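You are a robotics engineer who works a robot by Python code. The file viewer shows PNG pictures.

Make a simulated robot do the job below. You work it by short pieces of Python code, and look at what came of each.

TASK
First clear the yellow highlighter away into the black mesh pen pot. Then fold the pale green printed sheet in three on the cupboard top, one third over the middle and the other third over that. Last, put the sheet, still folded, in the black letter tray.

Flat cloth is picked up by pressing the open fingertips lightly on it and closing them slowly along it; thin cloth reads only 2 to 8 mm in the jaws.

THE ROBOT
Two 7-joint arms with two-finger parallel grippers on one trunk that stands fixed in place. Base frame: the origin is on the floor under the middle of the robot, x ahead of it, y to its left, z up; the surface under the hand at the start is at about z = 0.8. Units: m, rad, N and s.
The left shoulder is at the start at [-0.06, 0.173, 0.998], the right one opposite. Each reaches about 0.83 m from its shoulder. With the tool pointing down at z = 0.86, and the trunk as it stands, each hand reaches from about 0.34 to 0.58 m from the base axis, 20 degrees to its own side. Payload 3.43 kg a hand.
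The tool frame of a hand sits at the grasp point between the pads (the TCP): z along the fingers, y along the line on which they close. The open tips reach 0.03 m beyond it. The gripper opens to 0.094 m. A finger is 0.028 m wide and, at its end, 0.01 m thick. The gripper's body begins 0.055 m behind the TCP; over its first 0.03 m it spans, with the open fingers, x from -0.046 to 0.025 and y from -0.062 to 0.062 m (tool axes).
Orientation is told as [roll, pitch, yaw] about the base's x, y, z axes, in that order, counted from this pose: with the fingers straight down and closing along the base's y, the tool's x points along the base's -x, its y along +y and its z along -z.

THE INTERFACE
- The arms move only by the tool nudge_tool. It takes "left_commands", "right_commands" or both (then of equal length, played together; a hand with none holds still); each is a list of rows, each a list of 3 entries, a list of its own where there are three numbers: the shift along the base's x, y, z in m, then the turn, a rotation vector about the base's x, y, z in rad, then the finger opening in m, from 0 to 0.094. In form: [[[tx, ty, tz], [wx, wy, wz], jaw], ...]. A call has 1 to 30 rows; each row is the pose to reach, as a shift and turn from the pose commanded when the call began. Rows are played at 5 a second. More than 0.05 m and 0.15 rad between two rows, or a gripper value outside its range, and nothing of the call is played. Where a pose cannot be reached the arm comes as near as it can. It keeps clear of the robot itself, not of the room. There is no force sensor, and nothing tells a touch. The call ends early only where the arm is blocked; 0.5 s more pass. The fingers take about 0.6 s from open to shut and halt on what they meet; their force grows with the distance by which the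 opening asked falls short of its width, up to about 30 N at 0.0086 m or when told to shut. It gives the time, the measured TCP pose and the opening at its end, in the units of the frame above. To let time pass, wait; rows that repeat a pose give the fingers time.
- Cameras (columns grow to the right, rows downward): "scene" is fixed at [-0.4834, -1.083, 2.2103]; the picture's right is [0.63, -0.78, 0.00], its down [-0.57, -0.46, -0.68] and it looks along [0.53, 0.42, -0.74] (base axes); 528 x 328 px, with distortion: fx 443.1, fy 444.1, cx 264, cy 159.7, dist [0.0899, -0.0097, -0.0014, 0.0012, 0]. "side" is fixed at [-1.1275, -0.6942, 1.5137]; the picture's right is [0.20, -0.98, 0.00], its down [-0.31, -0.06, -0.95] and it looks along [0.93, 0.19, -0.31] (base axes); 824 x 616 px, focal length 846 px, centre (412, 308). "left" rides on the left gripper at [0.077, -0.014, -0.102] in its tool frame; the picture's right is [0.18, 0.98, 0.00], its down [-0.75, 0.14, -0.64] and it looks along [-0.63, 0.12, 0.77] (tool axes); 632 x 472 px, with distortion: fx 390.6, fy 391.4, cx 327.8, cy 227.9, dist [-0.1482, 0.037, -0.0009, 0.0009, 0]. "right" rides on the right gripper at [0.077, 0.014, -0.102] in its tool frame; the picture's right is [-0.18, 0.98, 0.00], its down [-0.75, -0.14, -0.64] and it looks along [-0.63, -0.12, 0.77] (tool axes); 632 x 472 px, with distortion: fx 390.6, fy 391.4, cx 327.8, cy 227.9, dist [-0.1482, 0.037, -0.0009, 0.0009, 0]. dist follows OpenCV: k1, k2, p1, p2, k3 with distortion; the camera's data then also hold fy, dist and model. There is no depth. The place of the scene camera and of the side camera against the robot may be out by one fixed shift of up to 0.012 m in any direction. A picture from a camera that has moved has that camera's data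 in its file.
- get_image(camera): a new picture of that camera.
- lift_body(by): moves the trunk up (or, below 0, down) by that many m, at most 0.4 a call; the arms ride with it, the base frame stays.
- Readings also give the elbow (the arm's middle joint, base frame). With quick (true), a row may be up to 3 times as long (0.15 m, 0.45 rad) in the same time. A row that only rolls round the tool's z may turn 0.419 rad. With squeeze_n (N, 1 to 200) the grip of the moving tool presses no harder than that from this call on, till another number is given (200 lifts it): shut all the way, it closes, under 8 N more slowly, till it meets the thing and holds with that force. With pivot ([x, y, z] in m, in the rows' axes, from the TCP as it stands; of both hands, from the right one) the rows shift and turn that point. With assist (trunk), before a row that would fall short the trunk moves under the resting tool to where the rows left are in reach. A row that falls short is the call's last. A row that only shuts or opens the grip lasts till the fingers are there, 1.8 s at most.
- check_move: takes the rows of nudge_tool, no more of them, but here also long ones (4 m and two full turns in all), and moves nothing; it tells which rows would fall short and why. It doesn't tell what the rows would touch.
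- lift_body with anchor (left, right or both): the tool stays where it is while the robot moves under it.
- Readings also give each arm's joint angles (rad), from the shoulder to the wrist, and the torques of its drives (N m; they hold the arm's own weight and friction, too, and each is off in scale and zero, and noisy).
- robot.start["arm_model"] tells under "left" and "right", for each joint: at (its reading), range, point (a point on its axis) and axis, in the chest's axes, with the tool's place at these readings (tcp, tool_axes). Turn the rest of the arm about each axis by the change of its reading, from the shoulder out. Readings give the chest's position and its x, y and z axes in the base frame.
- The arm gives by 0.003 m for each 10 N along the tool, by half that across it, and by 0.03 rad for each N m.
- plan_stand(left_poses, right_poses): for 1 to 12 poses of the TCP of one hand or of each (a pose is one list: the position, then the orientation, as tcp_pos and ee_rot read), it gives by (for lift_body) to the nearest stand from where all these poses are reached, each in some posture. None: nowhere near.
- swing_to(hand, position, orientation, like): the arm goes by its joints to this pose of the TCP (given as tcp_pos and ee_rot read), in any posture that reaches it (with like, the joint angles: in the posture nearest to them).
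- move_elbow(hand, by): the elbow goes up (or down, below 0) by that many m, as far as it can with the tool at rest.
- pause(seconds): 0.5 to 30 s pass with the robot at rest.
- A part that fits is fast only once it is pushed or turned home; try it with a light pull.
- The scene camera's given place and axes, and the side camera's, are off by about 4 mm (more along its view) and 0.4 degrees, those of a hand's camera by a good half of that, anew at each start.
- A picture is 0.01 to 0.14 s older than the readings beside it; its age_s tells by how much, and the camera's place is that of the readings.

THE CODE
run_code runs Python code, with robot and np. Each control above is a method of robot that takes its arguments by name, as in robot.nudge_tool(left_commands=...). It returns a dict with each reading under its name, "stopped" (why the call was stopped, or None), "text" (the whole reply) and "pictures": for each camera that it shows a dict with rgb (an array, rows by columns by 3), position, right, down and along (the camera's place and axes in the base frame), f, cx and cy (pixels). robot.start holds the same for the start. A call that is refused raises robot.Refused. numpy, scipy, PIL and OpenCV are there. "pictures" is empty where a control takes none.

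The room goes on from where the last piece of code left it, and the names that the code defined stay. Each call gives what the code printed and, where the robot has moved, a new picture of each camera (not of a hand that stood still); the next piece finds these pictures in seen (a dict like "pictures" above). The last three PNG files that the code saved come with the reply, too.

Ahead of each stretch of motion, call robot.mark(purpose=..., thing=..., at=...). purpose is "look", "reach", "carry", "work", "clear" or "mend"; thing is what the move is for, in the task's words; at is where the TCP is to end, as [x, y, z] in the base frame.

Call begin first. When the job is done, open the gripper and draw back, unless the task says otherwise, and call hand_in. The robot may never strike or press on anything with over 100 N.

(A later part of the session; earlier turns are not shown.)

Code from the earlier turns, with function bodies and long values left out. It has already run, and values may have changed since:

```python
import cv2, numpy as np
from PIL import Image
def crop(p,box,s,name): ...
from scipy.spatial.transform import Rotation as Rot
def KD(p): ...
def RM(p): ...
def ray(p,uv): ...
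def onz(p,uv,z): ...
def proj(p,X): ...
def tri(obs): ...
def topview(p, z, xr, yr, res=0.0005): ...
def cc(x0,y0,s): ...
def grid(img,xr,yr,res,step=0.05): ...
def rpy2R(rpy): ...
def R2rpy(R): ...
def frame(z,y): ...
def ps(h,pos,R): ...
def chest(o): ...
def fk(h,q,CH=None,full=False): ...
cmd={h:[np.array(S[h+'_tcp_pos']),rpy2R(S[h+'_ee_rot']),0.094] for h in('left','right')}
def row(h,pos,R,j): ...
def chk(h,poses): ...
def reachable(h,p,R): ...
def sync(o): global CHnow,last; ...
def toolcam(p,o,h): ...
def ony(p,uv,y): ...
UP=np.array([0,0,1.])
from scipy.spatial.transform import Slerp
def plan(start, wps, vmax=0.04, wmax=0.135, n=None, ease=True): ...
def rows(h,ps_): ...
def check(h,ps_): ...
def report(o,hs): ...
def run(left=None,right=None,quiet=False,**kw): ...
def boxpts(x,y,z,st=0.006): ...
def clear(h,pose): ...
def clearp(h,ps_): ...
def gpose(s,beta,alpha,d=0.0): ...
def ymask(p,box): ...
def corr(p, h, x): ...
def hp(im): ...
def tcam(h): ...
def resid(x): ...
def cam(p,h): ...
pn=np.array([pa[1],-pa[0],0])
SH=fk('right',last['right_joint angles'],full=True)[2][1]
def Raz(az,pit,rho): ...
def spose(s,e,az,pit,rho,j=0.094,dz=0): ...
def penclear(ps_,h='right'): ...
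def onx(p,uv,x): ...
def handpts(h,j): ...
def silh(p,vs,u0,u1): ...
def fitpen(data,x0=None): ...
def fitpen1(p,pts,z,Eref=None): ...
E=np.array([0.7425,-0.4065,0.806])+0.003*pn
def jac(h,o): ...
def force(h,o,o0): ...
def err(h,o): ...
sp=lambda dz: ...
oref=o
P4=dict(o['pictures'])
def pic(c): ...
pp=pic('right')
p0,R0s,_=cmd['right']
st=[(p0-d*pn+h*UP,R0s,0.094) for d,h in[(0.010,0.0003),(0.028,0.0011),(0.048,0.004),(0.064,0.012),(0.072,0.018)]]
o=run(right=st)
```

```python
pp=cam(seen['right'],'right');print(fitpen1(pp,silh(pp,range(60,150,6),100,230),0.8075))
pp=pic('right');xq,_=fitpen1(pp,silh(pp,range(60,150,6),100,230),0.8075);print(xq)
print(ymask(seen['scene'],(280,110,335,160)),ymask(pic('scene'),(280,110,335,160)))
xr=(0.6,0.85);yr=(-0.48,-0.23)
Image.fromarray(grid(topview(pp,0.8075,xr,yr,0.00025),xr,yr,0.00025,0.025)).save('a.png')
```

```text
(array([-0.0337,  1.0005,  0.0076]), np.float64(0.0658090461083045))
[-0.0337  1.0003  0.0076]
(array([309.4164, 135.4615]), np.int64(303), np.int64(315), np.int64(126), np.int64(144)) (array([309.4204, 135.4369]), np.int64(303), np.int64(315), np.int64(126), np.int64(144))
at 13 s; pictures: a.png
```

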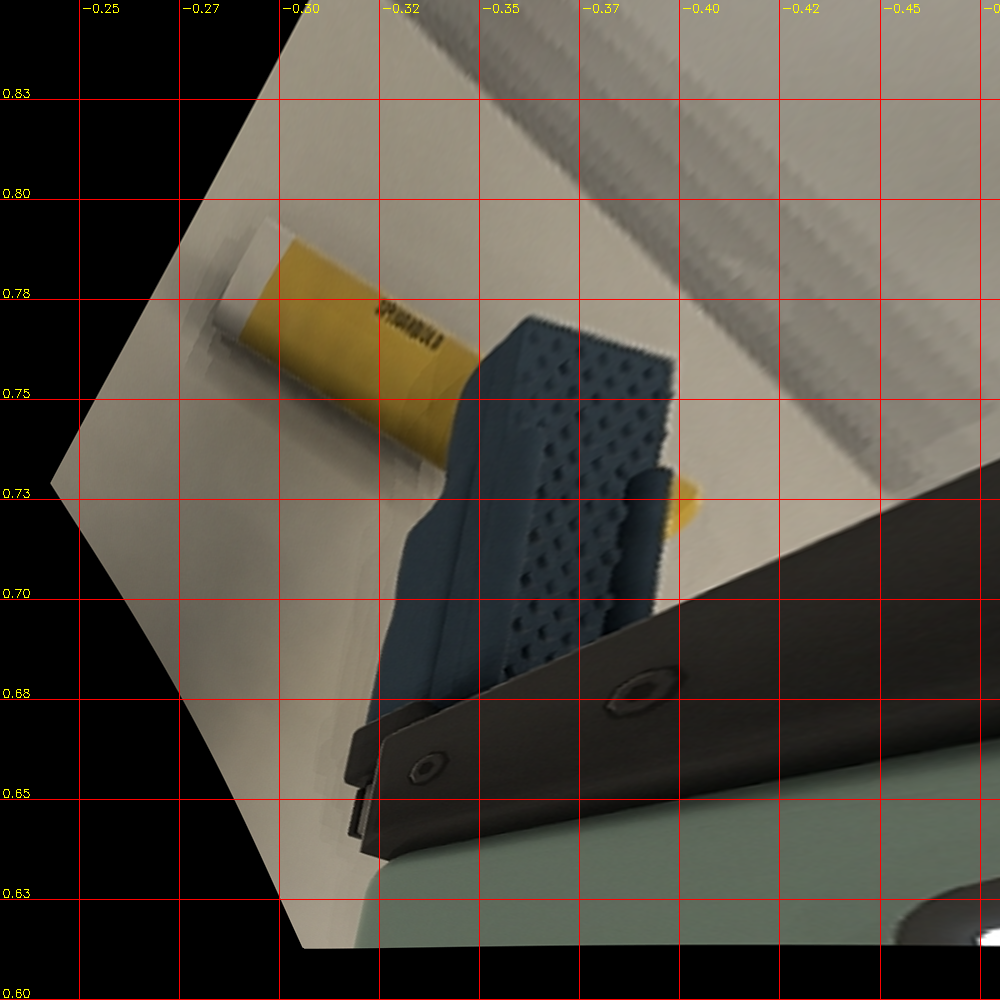

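```python
E=E-0.0337*pn;pa=np.array([np.cos(1.0003),np.sin(1.0003),0]);pn=np.array([pa[1],-pa[0],0])
E=E-0.004*pa
sp=lambda dz:spose(0.066,0.022,-0.36,0.10,0.0,dz=dz)
path=plan(tuple(cmd['right']),[spose(0.066,0.012,-0.35,0.10,0.0,dz=0.012),sp(0.002)],vmax=0.02)
print(len(path),clearp('right',path+[sp(-0.002)]),penclear(path),penclear([sp(0.001)]),check('right',path))
W_=handpts('right',0.094)[0]@sp(0)[1].T+sp(0)[0]
for t in([0.014,-0.056,0.026],[-0.014,-0.056,0.026],[0.014,-0.061,0.002],[-0.014,-0.061,0.002]):
    w=sp(0)[0]+sp(0)[1]@np.array(t)-E;print(t,'s,e,z',w@pa,w@pn,w[2]+E[2])
```

```text
5 {'potf': 0.0567, 'trayf': 0.2256, 'topf': 0.0096, 'potb': 0.0246, 'trayb': 0.1145, 'topb': 0.0153} -0.0018 -0.0027 every row is in reach
[0.014, -0.056, 0.026] s,e,z 0.07888023657960858 0.015280228600321025 0.8131869750459855
[-0.014, -0.056, 0.026] s,e,z 0.05149827133876199 0.021130696919102892 0.8131869750459855
[0.014, -0.061, 0.002] s,e,z 0.07378630338280141 -0.008560922933888373 0.8106079562191192
[-0.014, -0.061, 0.002] s,e,z 0.04640433814195487 -0.0027104546151065314 0.8106079562191192
at 13 s; pictures: scene, side
```

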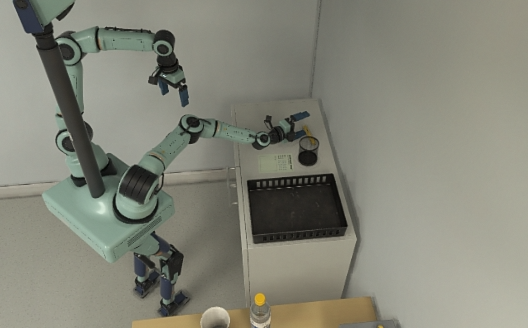

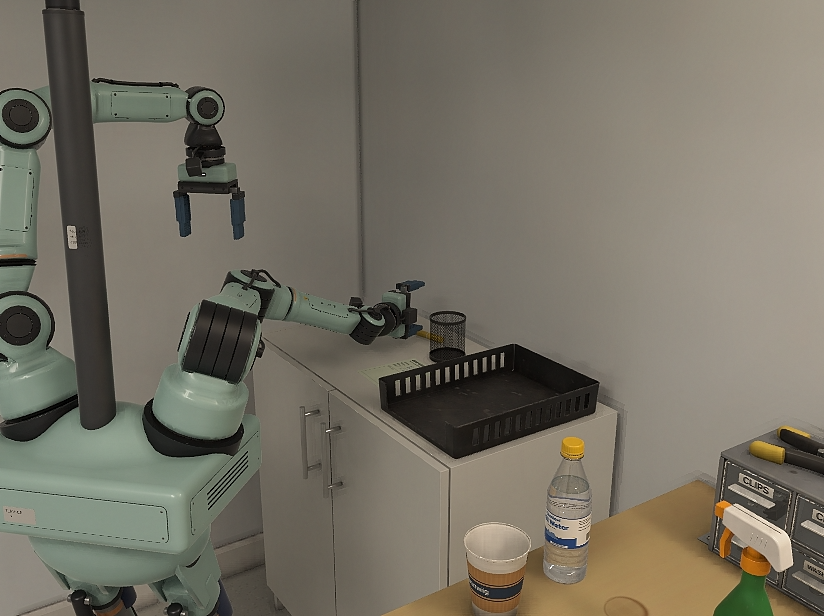

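```python
sp=lambda dz:spose(0.06,0.018,-0.50,0.14,0.0,dz=dz)
for t in([0.014,-0.056,0.026],[-0.014,-0.056,0.026],[0.014,-0.061,0.002],[-0.014,-0.061,0.002]):
    w=sp(0)[0]+sp(0)[1]@np.array(t)-E;print(t,'s,e,z',w@pa,w@pn,w[2]+E[2])
path=plan(tuple(cmd['right']),[spose(0.06,0.010,-0.47,0.135,0.0,dz=0.012),sp(0.003)],vmax=0.02)
c=check('right',path+[sp(-0.003)]);print(len(path),clearp('right',path+[sp(-0.002)]),penclear(path),penclear([sp(0.001)]),c,np.linalg.norm(sp(0)[0]-0.205*sp(0)[1][:,2]-SH))
if c.startswith('every') and penclear(path)>0.001:
    o=run(right=path);oref=o
    for dz in(0.0,-0.0013,-0.0026,-0.0039):
        o=run(right=[sp(dz)],quiet=True);F=force('right',o,oref)
        print(dz,'err',err('right',o).round(1),'F',F.round(1),o['right_opening'],o['right_joint torques'],o['time'])
        if F[2]>2.5: break
    pp=pic('right');print(fitpen1(pp,silh(pp,range(70,150,6),30,190),0.8075));crop(pp,(40,10,260,250),4,'a.png')
```

```text
[0.014, -0.056, 0.026] s,e,z 0.07369606027191447 0.01320203936852761 0.8130117943448143
[-0.014, -0.056, 0.026] s,e,z 0.04576560771135956 0.015174301968332613 0.8130117943448143
[0.014, -0.061, 0.002] s,e,z 0.0719729437814938 -0.011200098255925578 0.8114097491152128
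[-0.014, -0.061, 0.002] s,e,z 0.044042491220938895 -0.00922783565612057 0.8114097491152128
5 {'potf': 0.0567, 'trayf': 0.2254, 'topf': 0.0104, 'potb': 0.0264, 'trayb': 0.1179, 'topb': 0.0184} 0.0029 0.001 every row is in reach 0.60921749222107
right pos [ 0.7418 -0.345   0.876 ] err mm [ 0.1 -0.8  0.9] rot err [-0.001  0.003  0.002] open 0.0937 
  q [-0.049, 1.946, -2.349, 0.679, 1.3, 0.086, 2.396] tau [-8.91, -14.56, -5.31, 3.85, 0.15, -1.04, 0.14] elbow [0.2811, -0.1506, 0.9464]
t 15.2 stopped None chest [-0.0498, -0.0004, 1.0628]
0.0 err [ 0.4 -0.6  2.9] F [0.5 0.7 3.6] 0.0935 [-7.36, -12.08, -4.3, 3.18, 0.12, -0.45, 0.21] 15.7
(array([0.0015, 0.9948, 0.0077]), np.float64(0.28593617530190796))
at 16 s; pictures: scene, right, side, a.png
```

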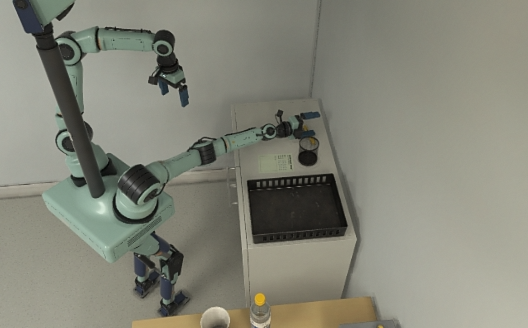

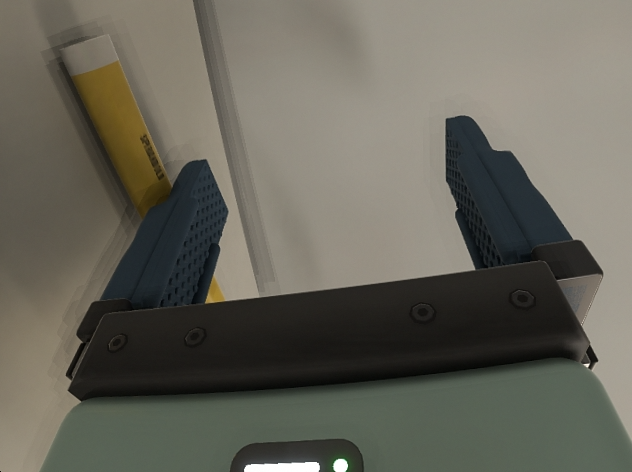

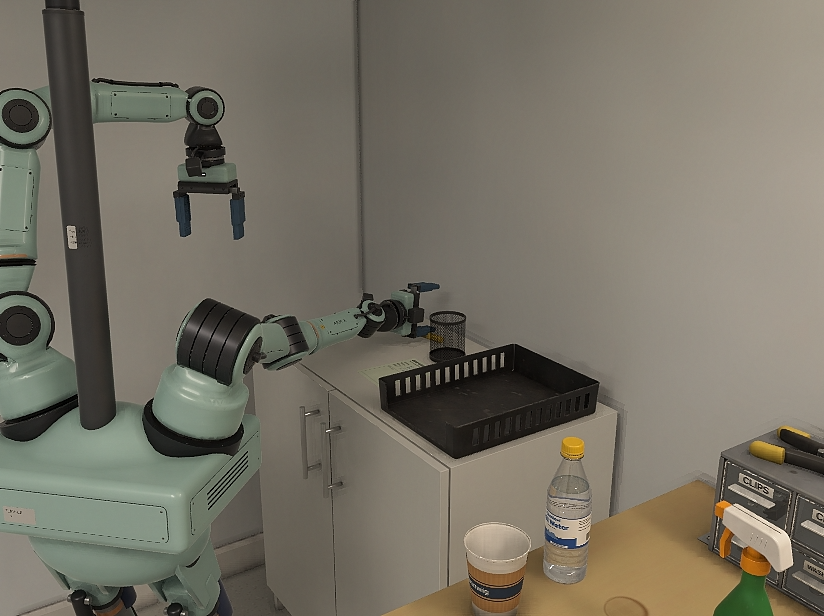

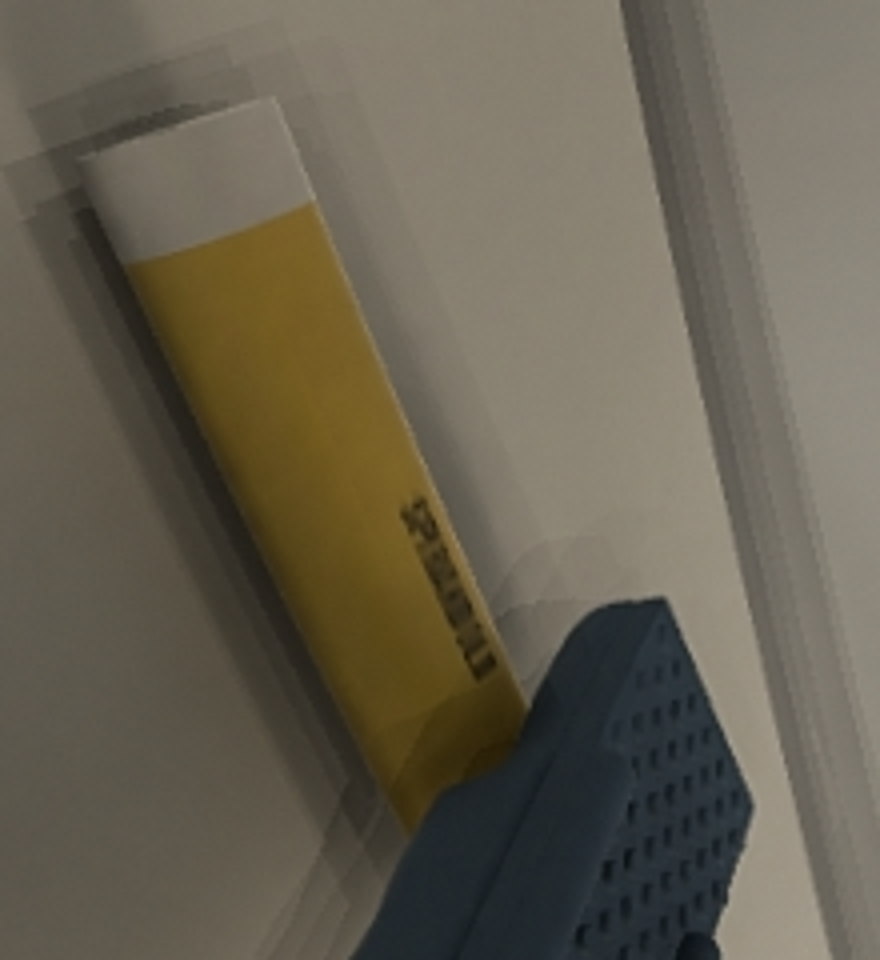

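```python
p0,R0s,_=cmd['right']
st=[(p0-d*pn+h*UP,R0s,0.094) for d,h in[(0.020,0.0),(0.056,0.002),(0.088,0.012),(0.108,0.028),(0.115,0.036)]]
c=check('right',st);print(c,clearp('right',st))
robot.mark(purpose='mend',thing='yellow highlighter: roll it back into reach',at=[float(x) for x in st[-1][0]])
if c.startswith('every'): o=run(right=st)
```

```text
every row is in reach {'potf': 0.0651, 'trayf': 0.2206, 'topf': 0.0124, 'potb': 0.0345, 'trayb': 0.149, 'topb': 0.0204}
right pos [ 0.6452 -0.2823  0.9094] err mm [ 0.3 -0.2  1.3] rot err [-0.002 -0.001  0.001] open 0.0941 
  q [-0.635, 1.686, -1.459, 1.497, 0.6, -0.435, 2.367] tau [-7.58, -11.64, -9.57, -0.46, 0.55, -0.89, 0.13] elbow [0.2598, -0.0068, 1.0588]
t 17.9 stopped None chest [-0.0505, 0.0008, 1.0626]
at 18 s; pictures: scene, right, side
```

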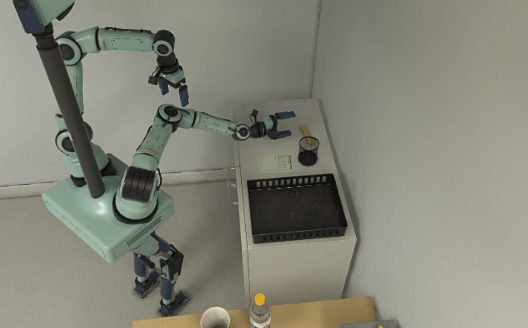

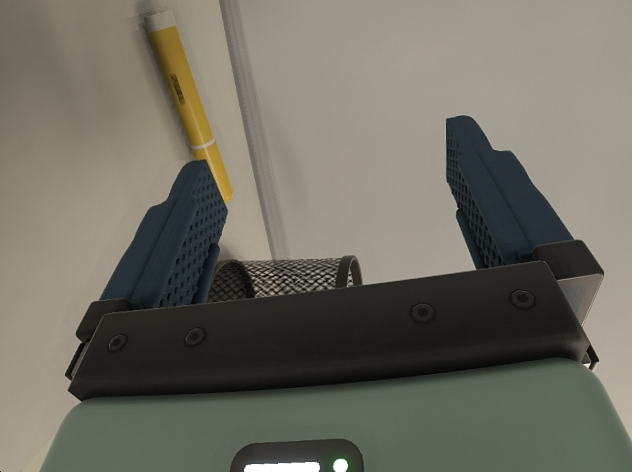

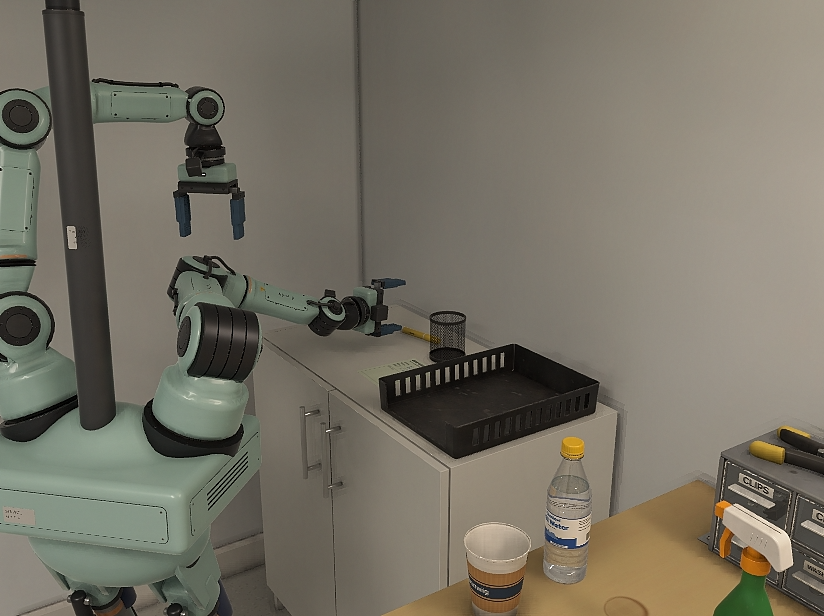

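```python
pp=cam(seen['right'],'right');print(fitpen1(pp,silh(pp,list(range(40,70,5))+list(range(108,138,5)),120,240),0.8075))
pp=pic('right');xq,_=fitpen1(pp,silh(pp,list(range(40,70,5))+list(range(108,138,5)),120,240),0.8075);print(xq)
xr=(0.6,0.85);yr=(-0.48,-0.23)
Image.fromarray(grid(topview(pp,0.8075,xr,yr,0.00025),xr,yr,0.00025,0.025)).save('a.png')
crop(pp,(120,0,280,220),5,'b.png')
```

```text
(array([-0.0102,  1.0013,  0.0077]), np.float64(0.0304446623932121))
[-0.0102  1.0017  0.0077]
at 18 s; pictures: a.png, b.png
```

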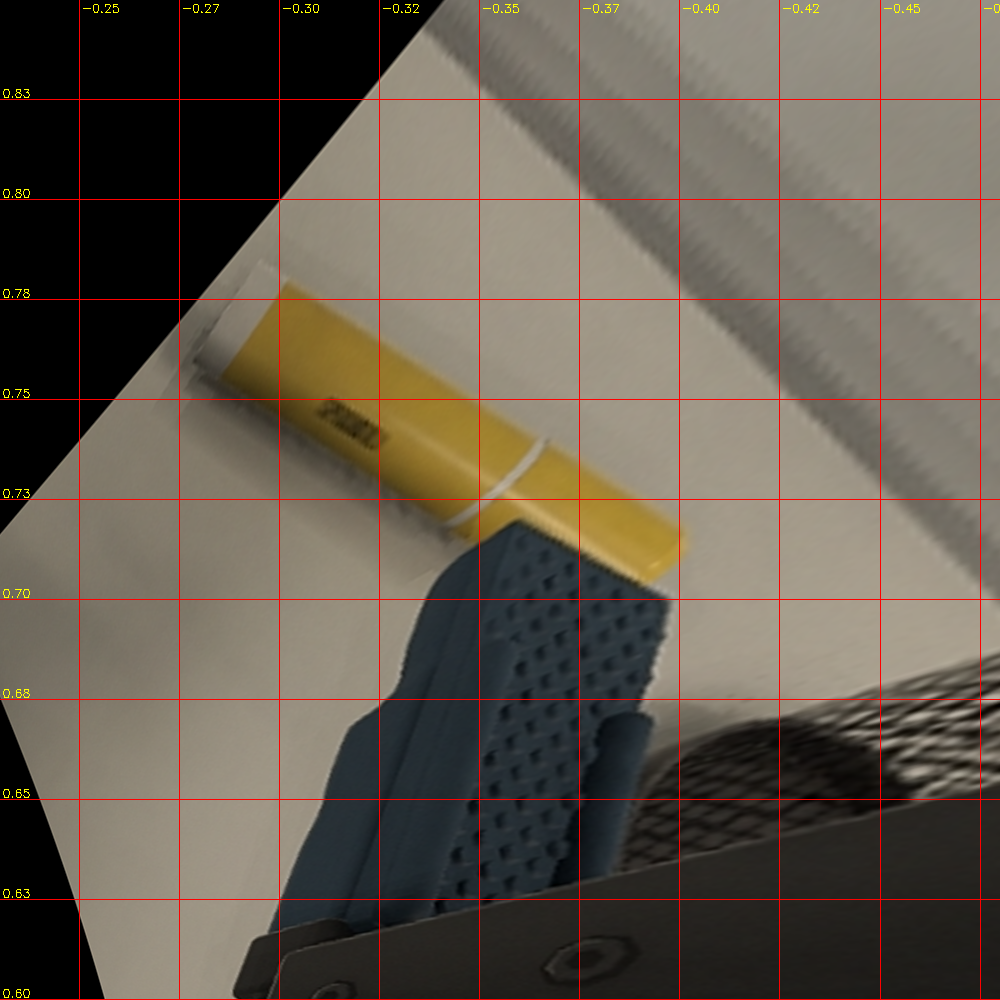

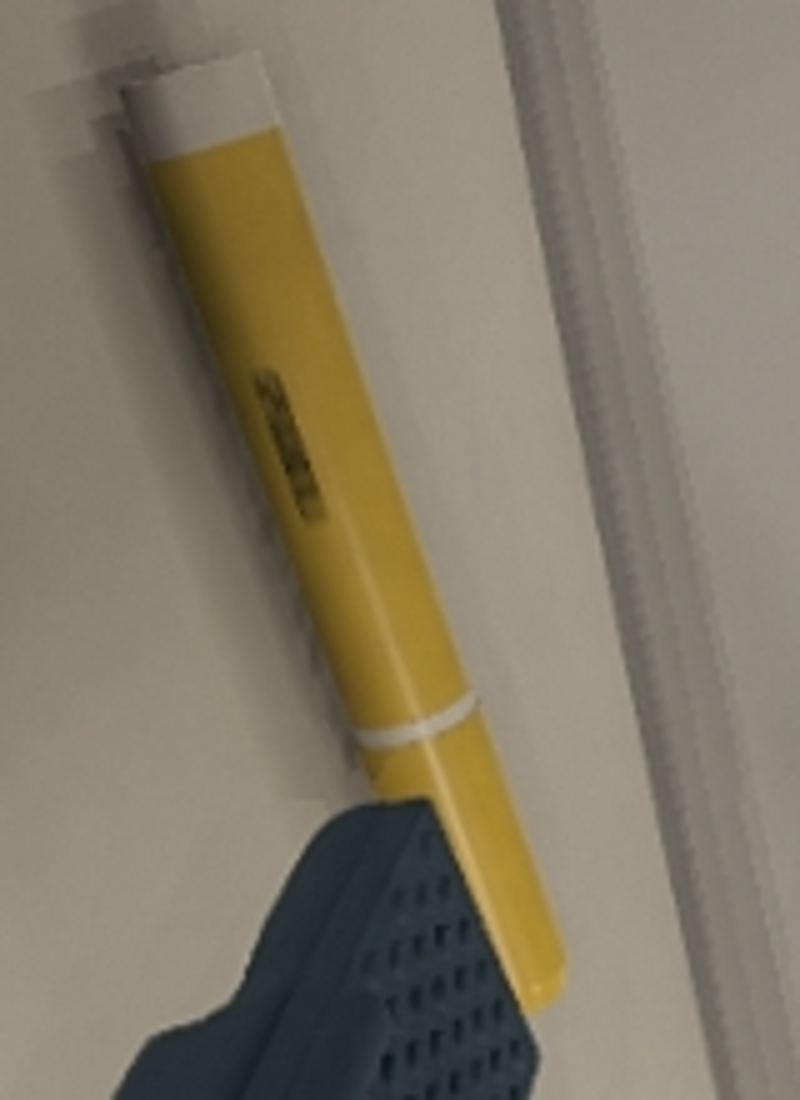

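```python
E=E-0.0102*pn
sp=lambda dz:spose(0.06,0.0185,-0.50,0.14,0.0,dz=dz)
path=plan(tuple(cmd['right']),[spose(0.06,0.006,-0.50,0.14,0.0,dz=0.016),sp(0.0035)],vmax=0.03)
c=check('right',path+[sp(-0.003)]);print(len(path),clearp('right',path+[sp(-0.002)]),penclear(path),c)
if c.startswith('every') and penclear(path)>0.001:
    o=run(right=path);oref=o
    for dz in(0.0,-0.0013,-0.0026,-0.0039):
        o=run(right=[sp(dz)],quiet=True);F=force('right',o,oref)
        print(dz,'err',err('right',o).round(1),'F',F.round(1),o['right_opening'],o['right_joint torques'],o['time'])
        if F[2]>2.5: break
    pp=pic('right');print(fitpen1(pp,silh(pp,range(70,150,6),30,190),0.8075))
    if F[2]>2.5:
        p0,R0s,_=cmd['right']
        st=[(p0-d*pn+h*UP,R0s,0.094) for d,h in[(0.015,0.0008),(0.042,0.0015),(0.066,0.008),(0.078,0.020)]]
        robot.mark(purpose='mend',thing='yellow highlighter: roll it back into reach',at=[float(x) for x in st[-1][0]])
        o=run(right=st)
```

```text
6 {'potf': 0.0644, 'trayf': 0.224, 'topf': 0.0103, 'potb': 0.0334, 'trayb': 0.1522, 'topb': 0.0183} 0.0035 every row is in reach
right pos [ 0.7336 -0.3385  0.877 ] err mm [0.1 0.5 1.5] rot err [-0.002 -0.001  0.002] open 0.0941 
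  q [-0.175, 1.873, -1.969, 0.784, 1.239, -0.058, 2.124] tau [-8.77, -13.34, -6.98, 1.64, 0.31, -1.17, 0.22] elbow [0.288, -0.125, 0.9699]
t 19.5 stopped None chest [-0.0506, 0.0008, 1.0626]
0.0 err [-0.3 -1.   3.2] F [-1.6  1.8  2.4] 0.0937 [-7.18, -12.27, -6.26, 1.76, 0.33, -0.78, 0.24] 20.1
-0.0013 err [ 0.9 -0.5  4.2] F [-1.5  1.9  5.4] 0.0932 [-6.66, -10.83, -3.79, 1.3, 0.39, -0.2, 0.33] 20.8
(array([0.0024, 1.0064, 0.0077]), np.float64(0.3729571385236888))
right pos [ 0.6683 -0.2971  0.892 ] err mm [ 0.4 -0.2  1.3] rot err [-0.001 -0.001  0.003] open 0.094 
  q [-0.532, 1.707, -1.473, 1.34, 0.682, -0.394, 2.29] tau [-8.31, -11.88, -9.34, -0.91, 0.68, -0.94, 0.11] elbow [0.2684, -0.0367, 1.0406]
t 22.0 stopped None chest [-0.051, 0.0009, 1.0623]
at 22 s; pictures: scene, right, side
```

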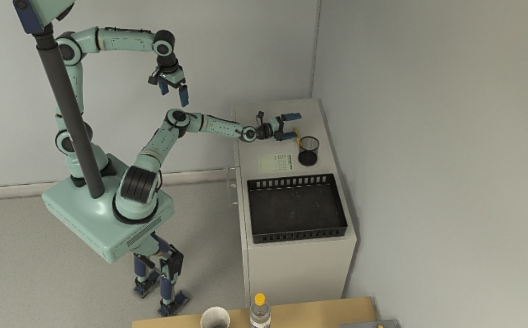

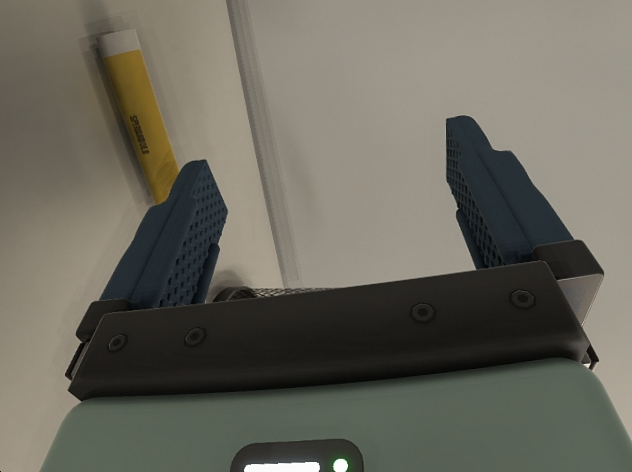

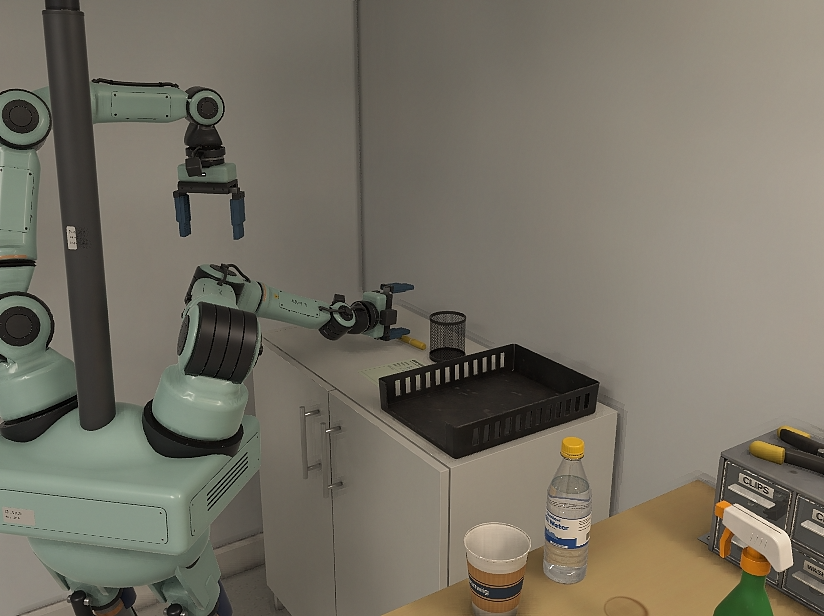

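```python
pp=pic('right');xq,er=fitpen1(pp,silh(pp,list(range(62,108,5))+[160,165],70,200),0.8075);print(xq,er)
Eo=E.copy()
xr=(0.6,0.85);yr=(-0.45,-0.2)
Image.fromarray(grid(topview(pp,0.8075,xr,yr,0.00025),xr,yr,0.00025,0.025)).save('a.png')
crop(pic('scene'),(260,100,340,180),11,'b.png');crop(pic('side'),(380,305,470,365),12,'c.png')
```

```text
[-0.0492  0.8887  0.0078] 0.07160793748670109
at 22 s; pictures: a.png, b.png, c.png
```

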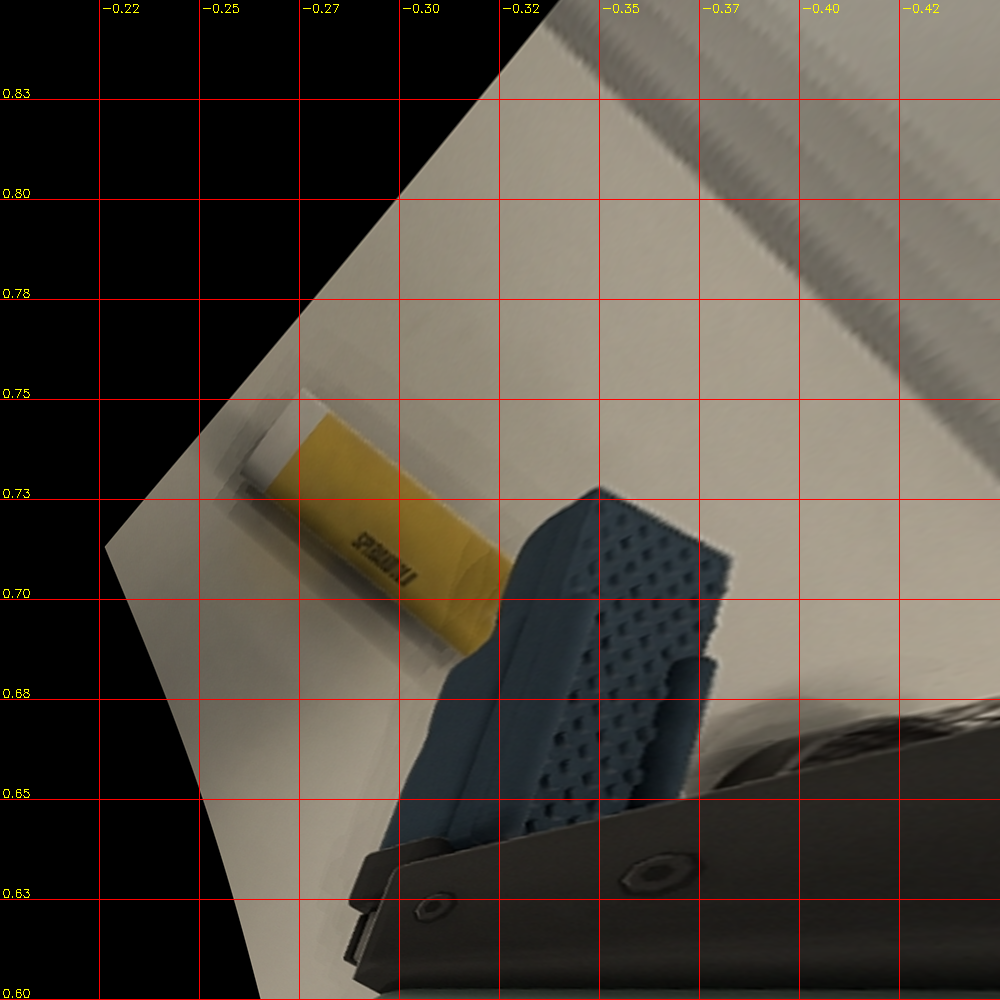

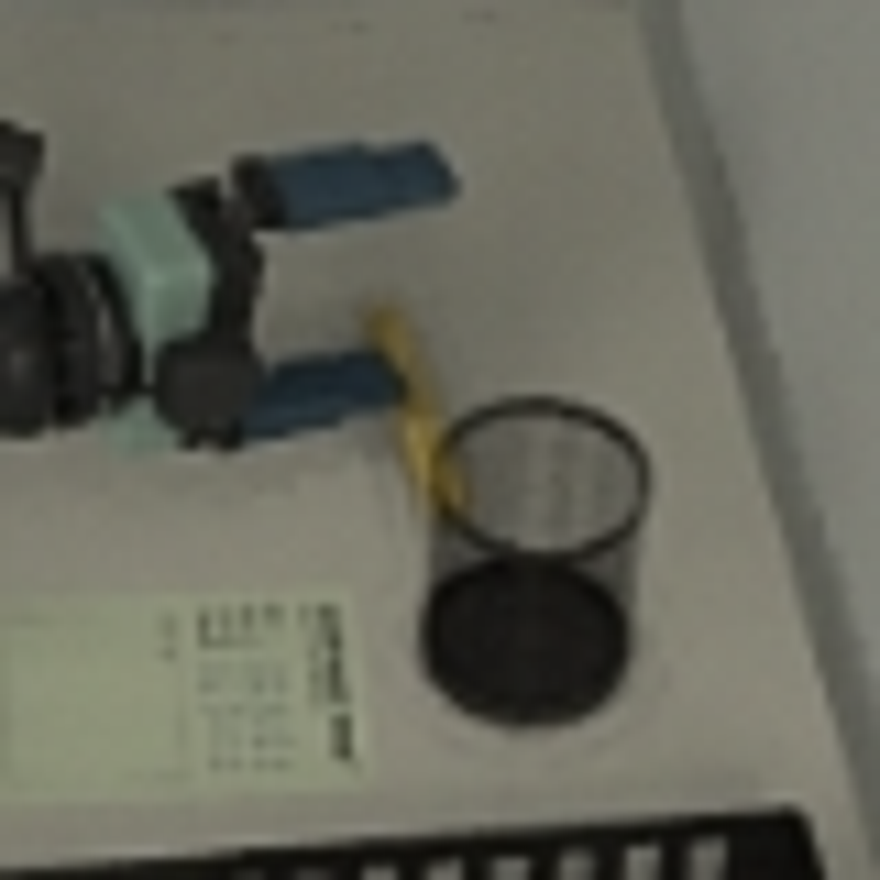

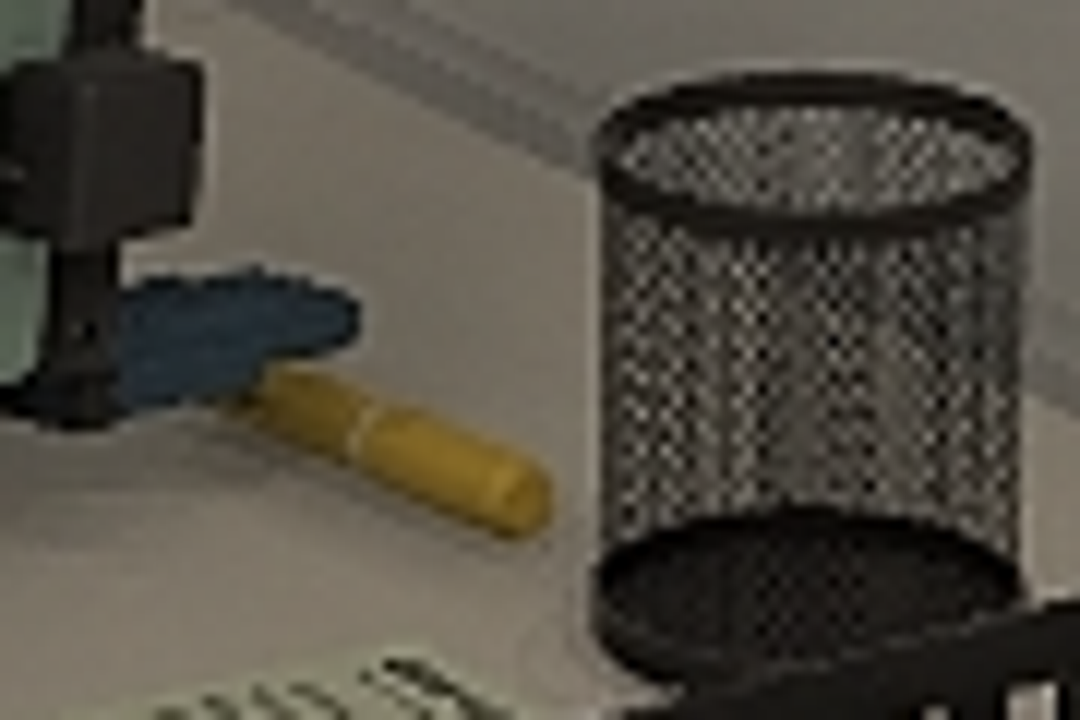

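```python
E=Eo-0.0492*pn;pa=np.array([np.cos(0.8887),np.sin(0.8887),0]);pn=np.array([pa[1],-pa[0],0]);E[2]=0.8075
far=np.array([0.7425,-0.2675,0.8075]);print((far-E)@pa,(far-E)@pn)
E=E+((far-E)@pa-0.128)*pa;print(E)
SH=fk('right',last['right_joint angles'],full=True)[2][1];print(SH)
ZT=0.7992
def gpose(s,beta,alpha,d=0.0,yaw=0):
    z=np.cos(alpha)*(np.sin(beta)*pn-np.cos(beta)*UP)+np.sin(alpha)*pa
    y=np.cos(beta)*pn+np.sin(beta)*UP
    R=Rot.from_rotvec([0,0,yaw]).as_matrix()@frame(z,y);G=E+s*pa
    return G-(0.03-d)*R[:,2],R
for s in(0.03,0.04,0.05,0.06):
  for al in(0,0.1,0.2):
    for b in np.arange(20,45,0.5):
        p,R=gpose(s,np.radians(b),al,0)
        if np.linalg.norm(p-0.205*R[:,2]-SH)<0.620: break
    c=clear('right',(p,R,0.016));print(s,al,b,round(c['potb'],3),round(c['topf'],4))
```

```text
0.12437680006759698 0.0010866172916499538
[ 0.661  -0.3662  0.8075]
[-0.0211 -0.1725  1.0602]
0.03 0 30.0 0.01 -0.0007
0.03 0.1 26.5 -0.0 -0.001
0.03 0.2 23.5 -0.01 -0.0014
0.04 0 32.0 0.021 -0.0012
0.04 0.1 28.0 0.01 -0.0014
0.04 0.2 25.0 -0.0 -0.0018
0.05 0 33.5 0.031 -0.0016
0.05 0.1 29.5 0.02 -0.0018
0.05 0.2 26.5 0.01 -0.0022
0.06 0 36.0 0.041 -0.0023
0.06 0.1 31.5 0.03 -0.0023
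0.06 0.2 28.0 0.02 -0.0026
at 22 s; pictures: none, as the robot has not moved
```

```python
GS,GB,GA=0.046,np.radians(29),0.11
pg,Rg=gpose(GS,GB,GA,0.0)
print(np.linalg.norm(pg-0.205*Rg[:,2]-SH),clear('right',(pg,Rg,0.026)))
pre=(pg-0.03*Rg[:,2],Rg,0.027)
Rm=Slerp([0,1],Rot.from_matrix([cmd['right'][1],Rg]))(0.55).as_matrix()
mid=((cmd['right'][0]+pre[0])/2+0.008*UP,Rm,0.05)
path=plan(tuple(cmd['right']),[mid,pre],vmax=0.02,wmax=0.12)
c=check('right',path+[(pg,Rg,0.026)]);print(len(path),clearp('right',path),penclear(path),c)
robot.mark(purpose='reach',thing='yellow highlighter',at=[float(x) for x in pg])
if c.startswith('every') and penclear(path)>0.005: o=run(right=path)
```

```text
0.6180643610595741 {'potf': np.float64(0.04520891792986607), 'trayf': np.float64(0.22028281483052273), 'topf': np.float64(-0.004194820980264358), 'potb': np.float64(0.014918946467441595), 'trayb': np.float64(0.1856944301494923), 'topb': np.float64(0.049446759376395644)}
10 {'potf': 0.0451, 'trayf': 0.2169, 'topf': 0.0216, 'potb': 0.0256, 'trayb': 0.1517, 'topb': 0.0409} 0.021 right hand would fall short: row 4, 5, 6, 7, 8, 9, 10, 11 (row 4: the arm would meet the other arm; short by 0.003 m and 0.105 rad; another posture of the arm reaches the last pose; with assist the robot looks for a place from which the rows are in reach)
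at 22 s; pictures: scene, side
```

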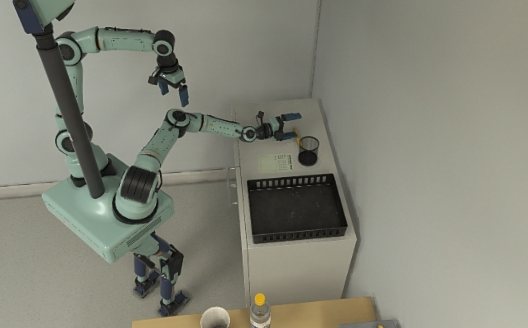

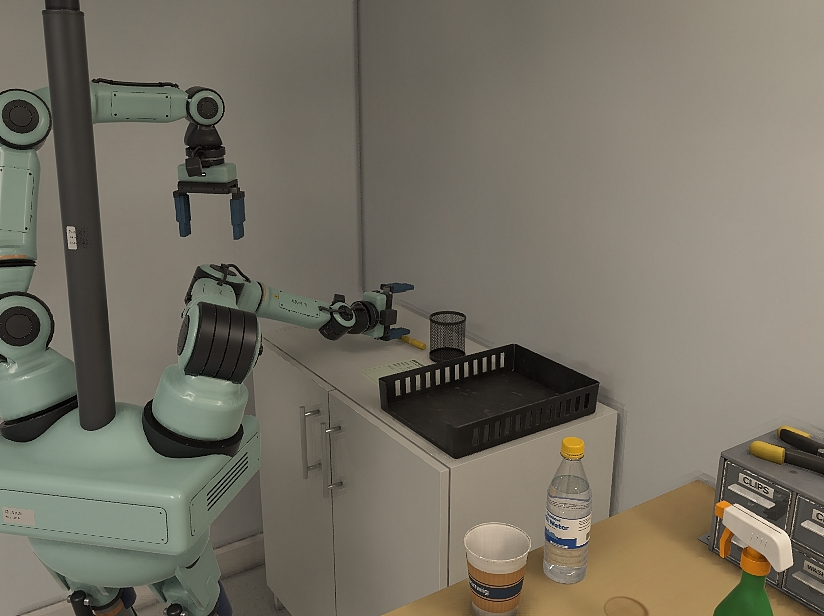

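```python
cmd['left']=[np.array(last['left_tcp_pos']),rpy2R(last['left_ee_rot']),0.094]
def check2(l,r):
    N=max(len(l),len(r));l=l+[l[-1]]*(N-len(l));r=r+[r[-1]]*(N-len(r))
    if N>30:
        idx=[int(round(i)) for i in np.linspace(0,N-1,30)];l=[l[i] for i in idx];r=[r[i] for i in idx]
    return robot.check_move(left_commands=rows('left',l),right_commands=rows('right',r))['text']
lp=plan(tuple(cmd['left']),[(np.array([0.31,0.15,1.17]),cmd['left'][1],0.094)],vmax=0.045)
rp=[tuple(cmd['right'])]*2+path
c=check2(lp,rp+[(pg,Rg,0.026)]);print(len(lp),c)
if c.startswith('every'): o=run(left=lp,right=rp)
```

```text
6 every row is in reach
left pos [0.3108 0.1503 1.1692] err mm [ 0.8  0.3 -0.8] rot err [-0.  0.  0.] open 0.0939 
  q [-0.483, 0.007, -0.066, 1.73, -0.351, 1.489, 0.449] tau [-3.26, -5.78, 2.88, -5.38, -0.03, 0.2, -0.13] elbow [0.0344, 0.2705, 1.3621]
right pos [ 0.664  -0.318   0.8608] err mm [ 0.6 -0.6  1.1] rot err [-0.002 -0.     0.005] open 0.0274 
  q [-0.077, 1.185, -0.658, 0.763, 0.154, 0.648, 2.03] tau [-8.0, -13.36, -1.65, -5.68, 0.16, -0.78, 0.17] elbow [0.2974, -0.2041, 1.1283]
t 25.9 stopped None chest [-0.051, 0.0008, 1.0623]
at 26 s; pictures: scene, right, left, side
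```

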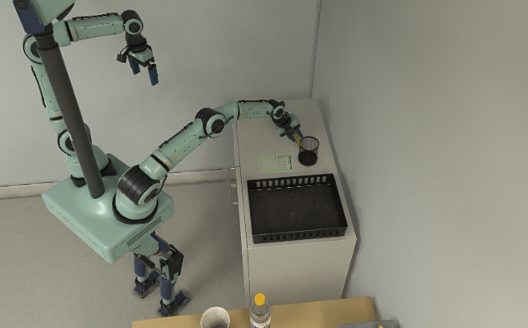

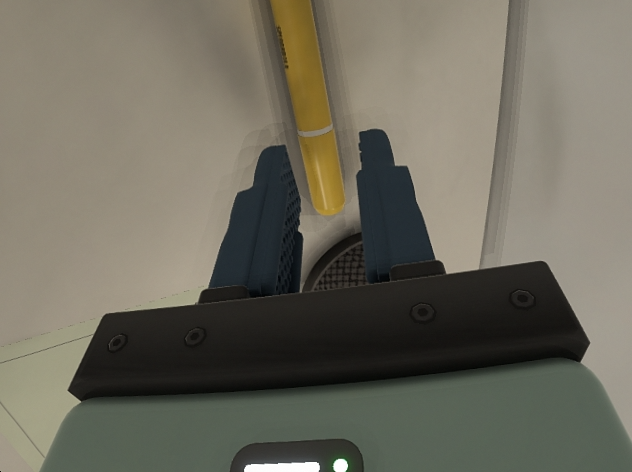

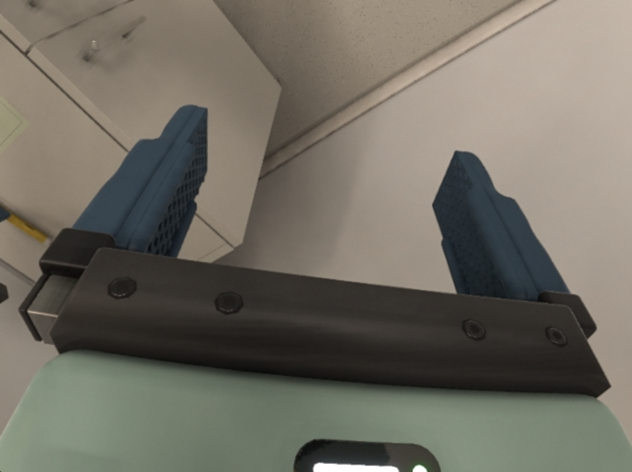

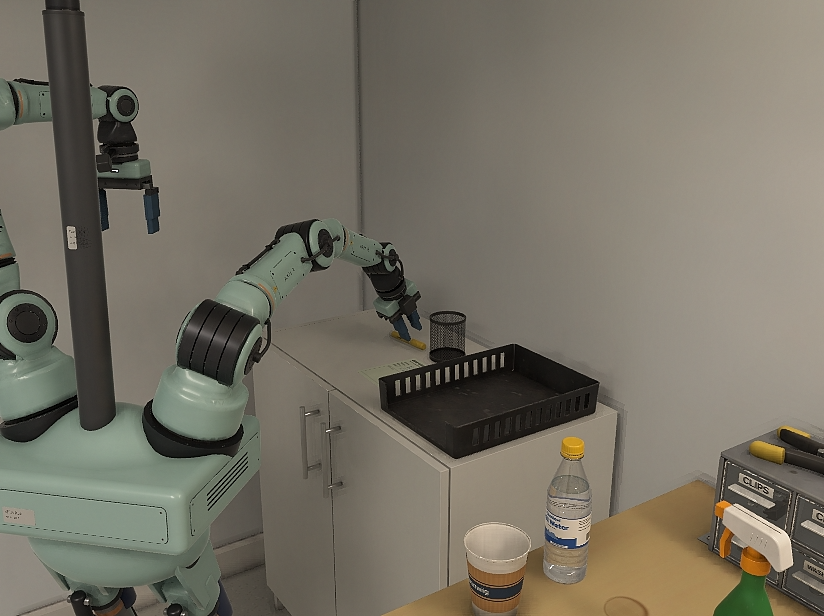

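```python
pq=cam(seen['right'],'right')
pts2=silh(pq,[4,10,16,76,84,92,100,108,116],240,360)+silh(pq,[150,160,170,180,190],297,356)
for z in(0.8055,0.8075,0.8095): print(z,fitpen1(pq,pts2,z))
xp,er=fitpen([(pp,silh(pp,list(range(62,108,5))+[160,165],70,200)),(pq,pts2)]);print(xp,er)
print('cap end',(onz(pq,(329,209),0.8075)-E)@pa,'ring',(onz(pq,(315,132),0.8135)-E)@pa)
crop(pq,(240,90,420,250),6,'a.png')
```

```text
0.8055 (array([-0.0038,  0.881 ,  0.0076]), np.float64(0.18458786997631335))
0.8075 (array([-0.0046,  0.881 ,  0.0075]), np.float64(0.1824119621822629))
0.8095 (array([-0.0054,  0.881 ,  0.0074]), np.float64(0.1802345905353788))
[-0.0063  0.8118  0.8821  0.0074] 0.16271274275833403
cap end 0.008348897101744999 ring 0.051309400749608554
at 26 s; pictures: a.png
```

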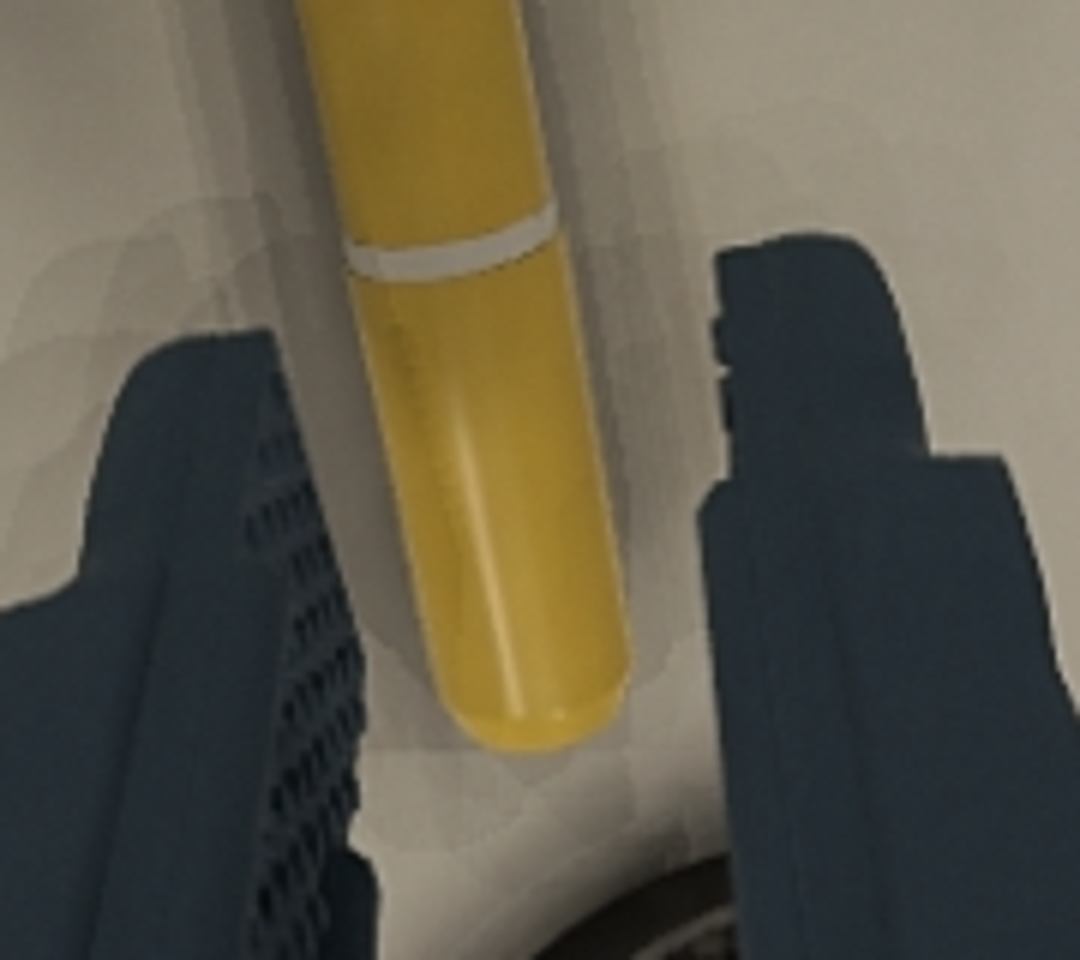

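```python
E=E-0.005*pn;E[2]=0.8085
pg,Rg=gpose(GS,GB,GA,0.0)
gp=lambda dz,j=0.027:(pg+dz*UP,Rg,j)
path=plan(tuple(cmd['right']),[(pg-0.016*Rg[:,2],Rg,0.027),(pg+0.003*UP-0.002*Rg[:,2],Rg,0.027)],n=4)
o=run(right=path);oref=o
for dz in(0.002,0.0005,-0.001,-0.0025,-0.004):
    o=run(right=[gp(dz)],quiet=True);F=force('right',o,oref)
    print(dz,'err',err('right',o).round(1),'F',F.round(1),o['right_opening'],o['right_joint torques'],o['time'],'low',clear('right',(np.array(o['right_tcp_pos']),rpy2R(o['right_ee_rot']),0.027))['topf']+ZT)
    if F[2]>3.5: break
pq=pic('right');crop(pq,(220,90,440,280),5,'a.png')
```

```text
right pos [ 0.6723 -0.3211  0.8397] err mm [ 0.4 -0.8  0.4] rot err [ 0.001 -0.001  0.005] open 0.0274 
  q [-0.023, 1.271, -0.651, 0.627, 0.161, 0.686, 2.042] tau [-8.11, -14.58, -1.69, -4.95, 0.13, -0.74, 0.04] elbow [0.3001, -0.2098, 1.0999]
t 27.1 stopped None chest [-0.051, 0.0008, 1.0623]
0.002 err [-0.5 -0.8  1.7] F [-2.9 -0.   3.4] 0.0273 [-7.88, -12.72, -1.2, -4.73, 0.25, -0.77, 0.15] 27.8 low 0.7994931437668329
0.0005 err [-0.5 -0.7  3.1] F [-4.7  0.2  4.6] 0.0273 [-7.67, -12.24, -0.78, -4.93, 0.35, -0.86, 0.32] 28.3 low 0.7994035287997687
at 28 s; pictures: scene, right, side, a.png
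```

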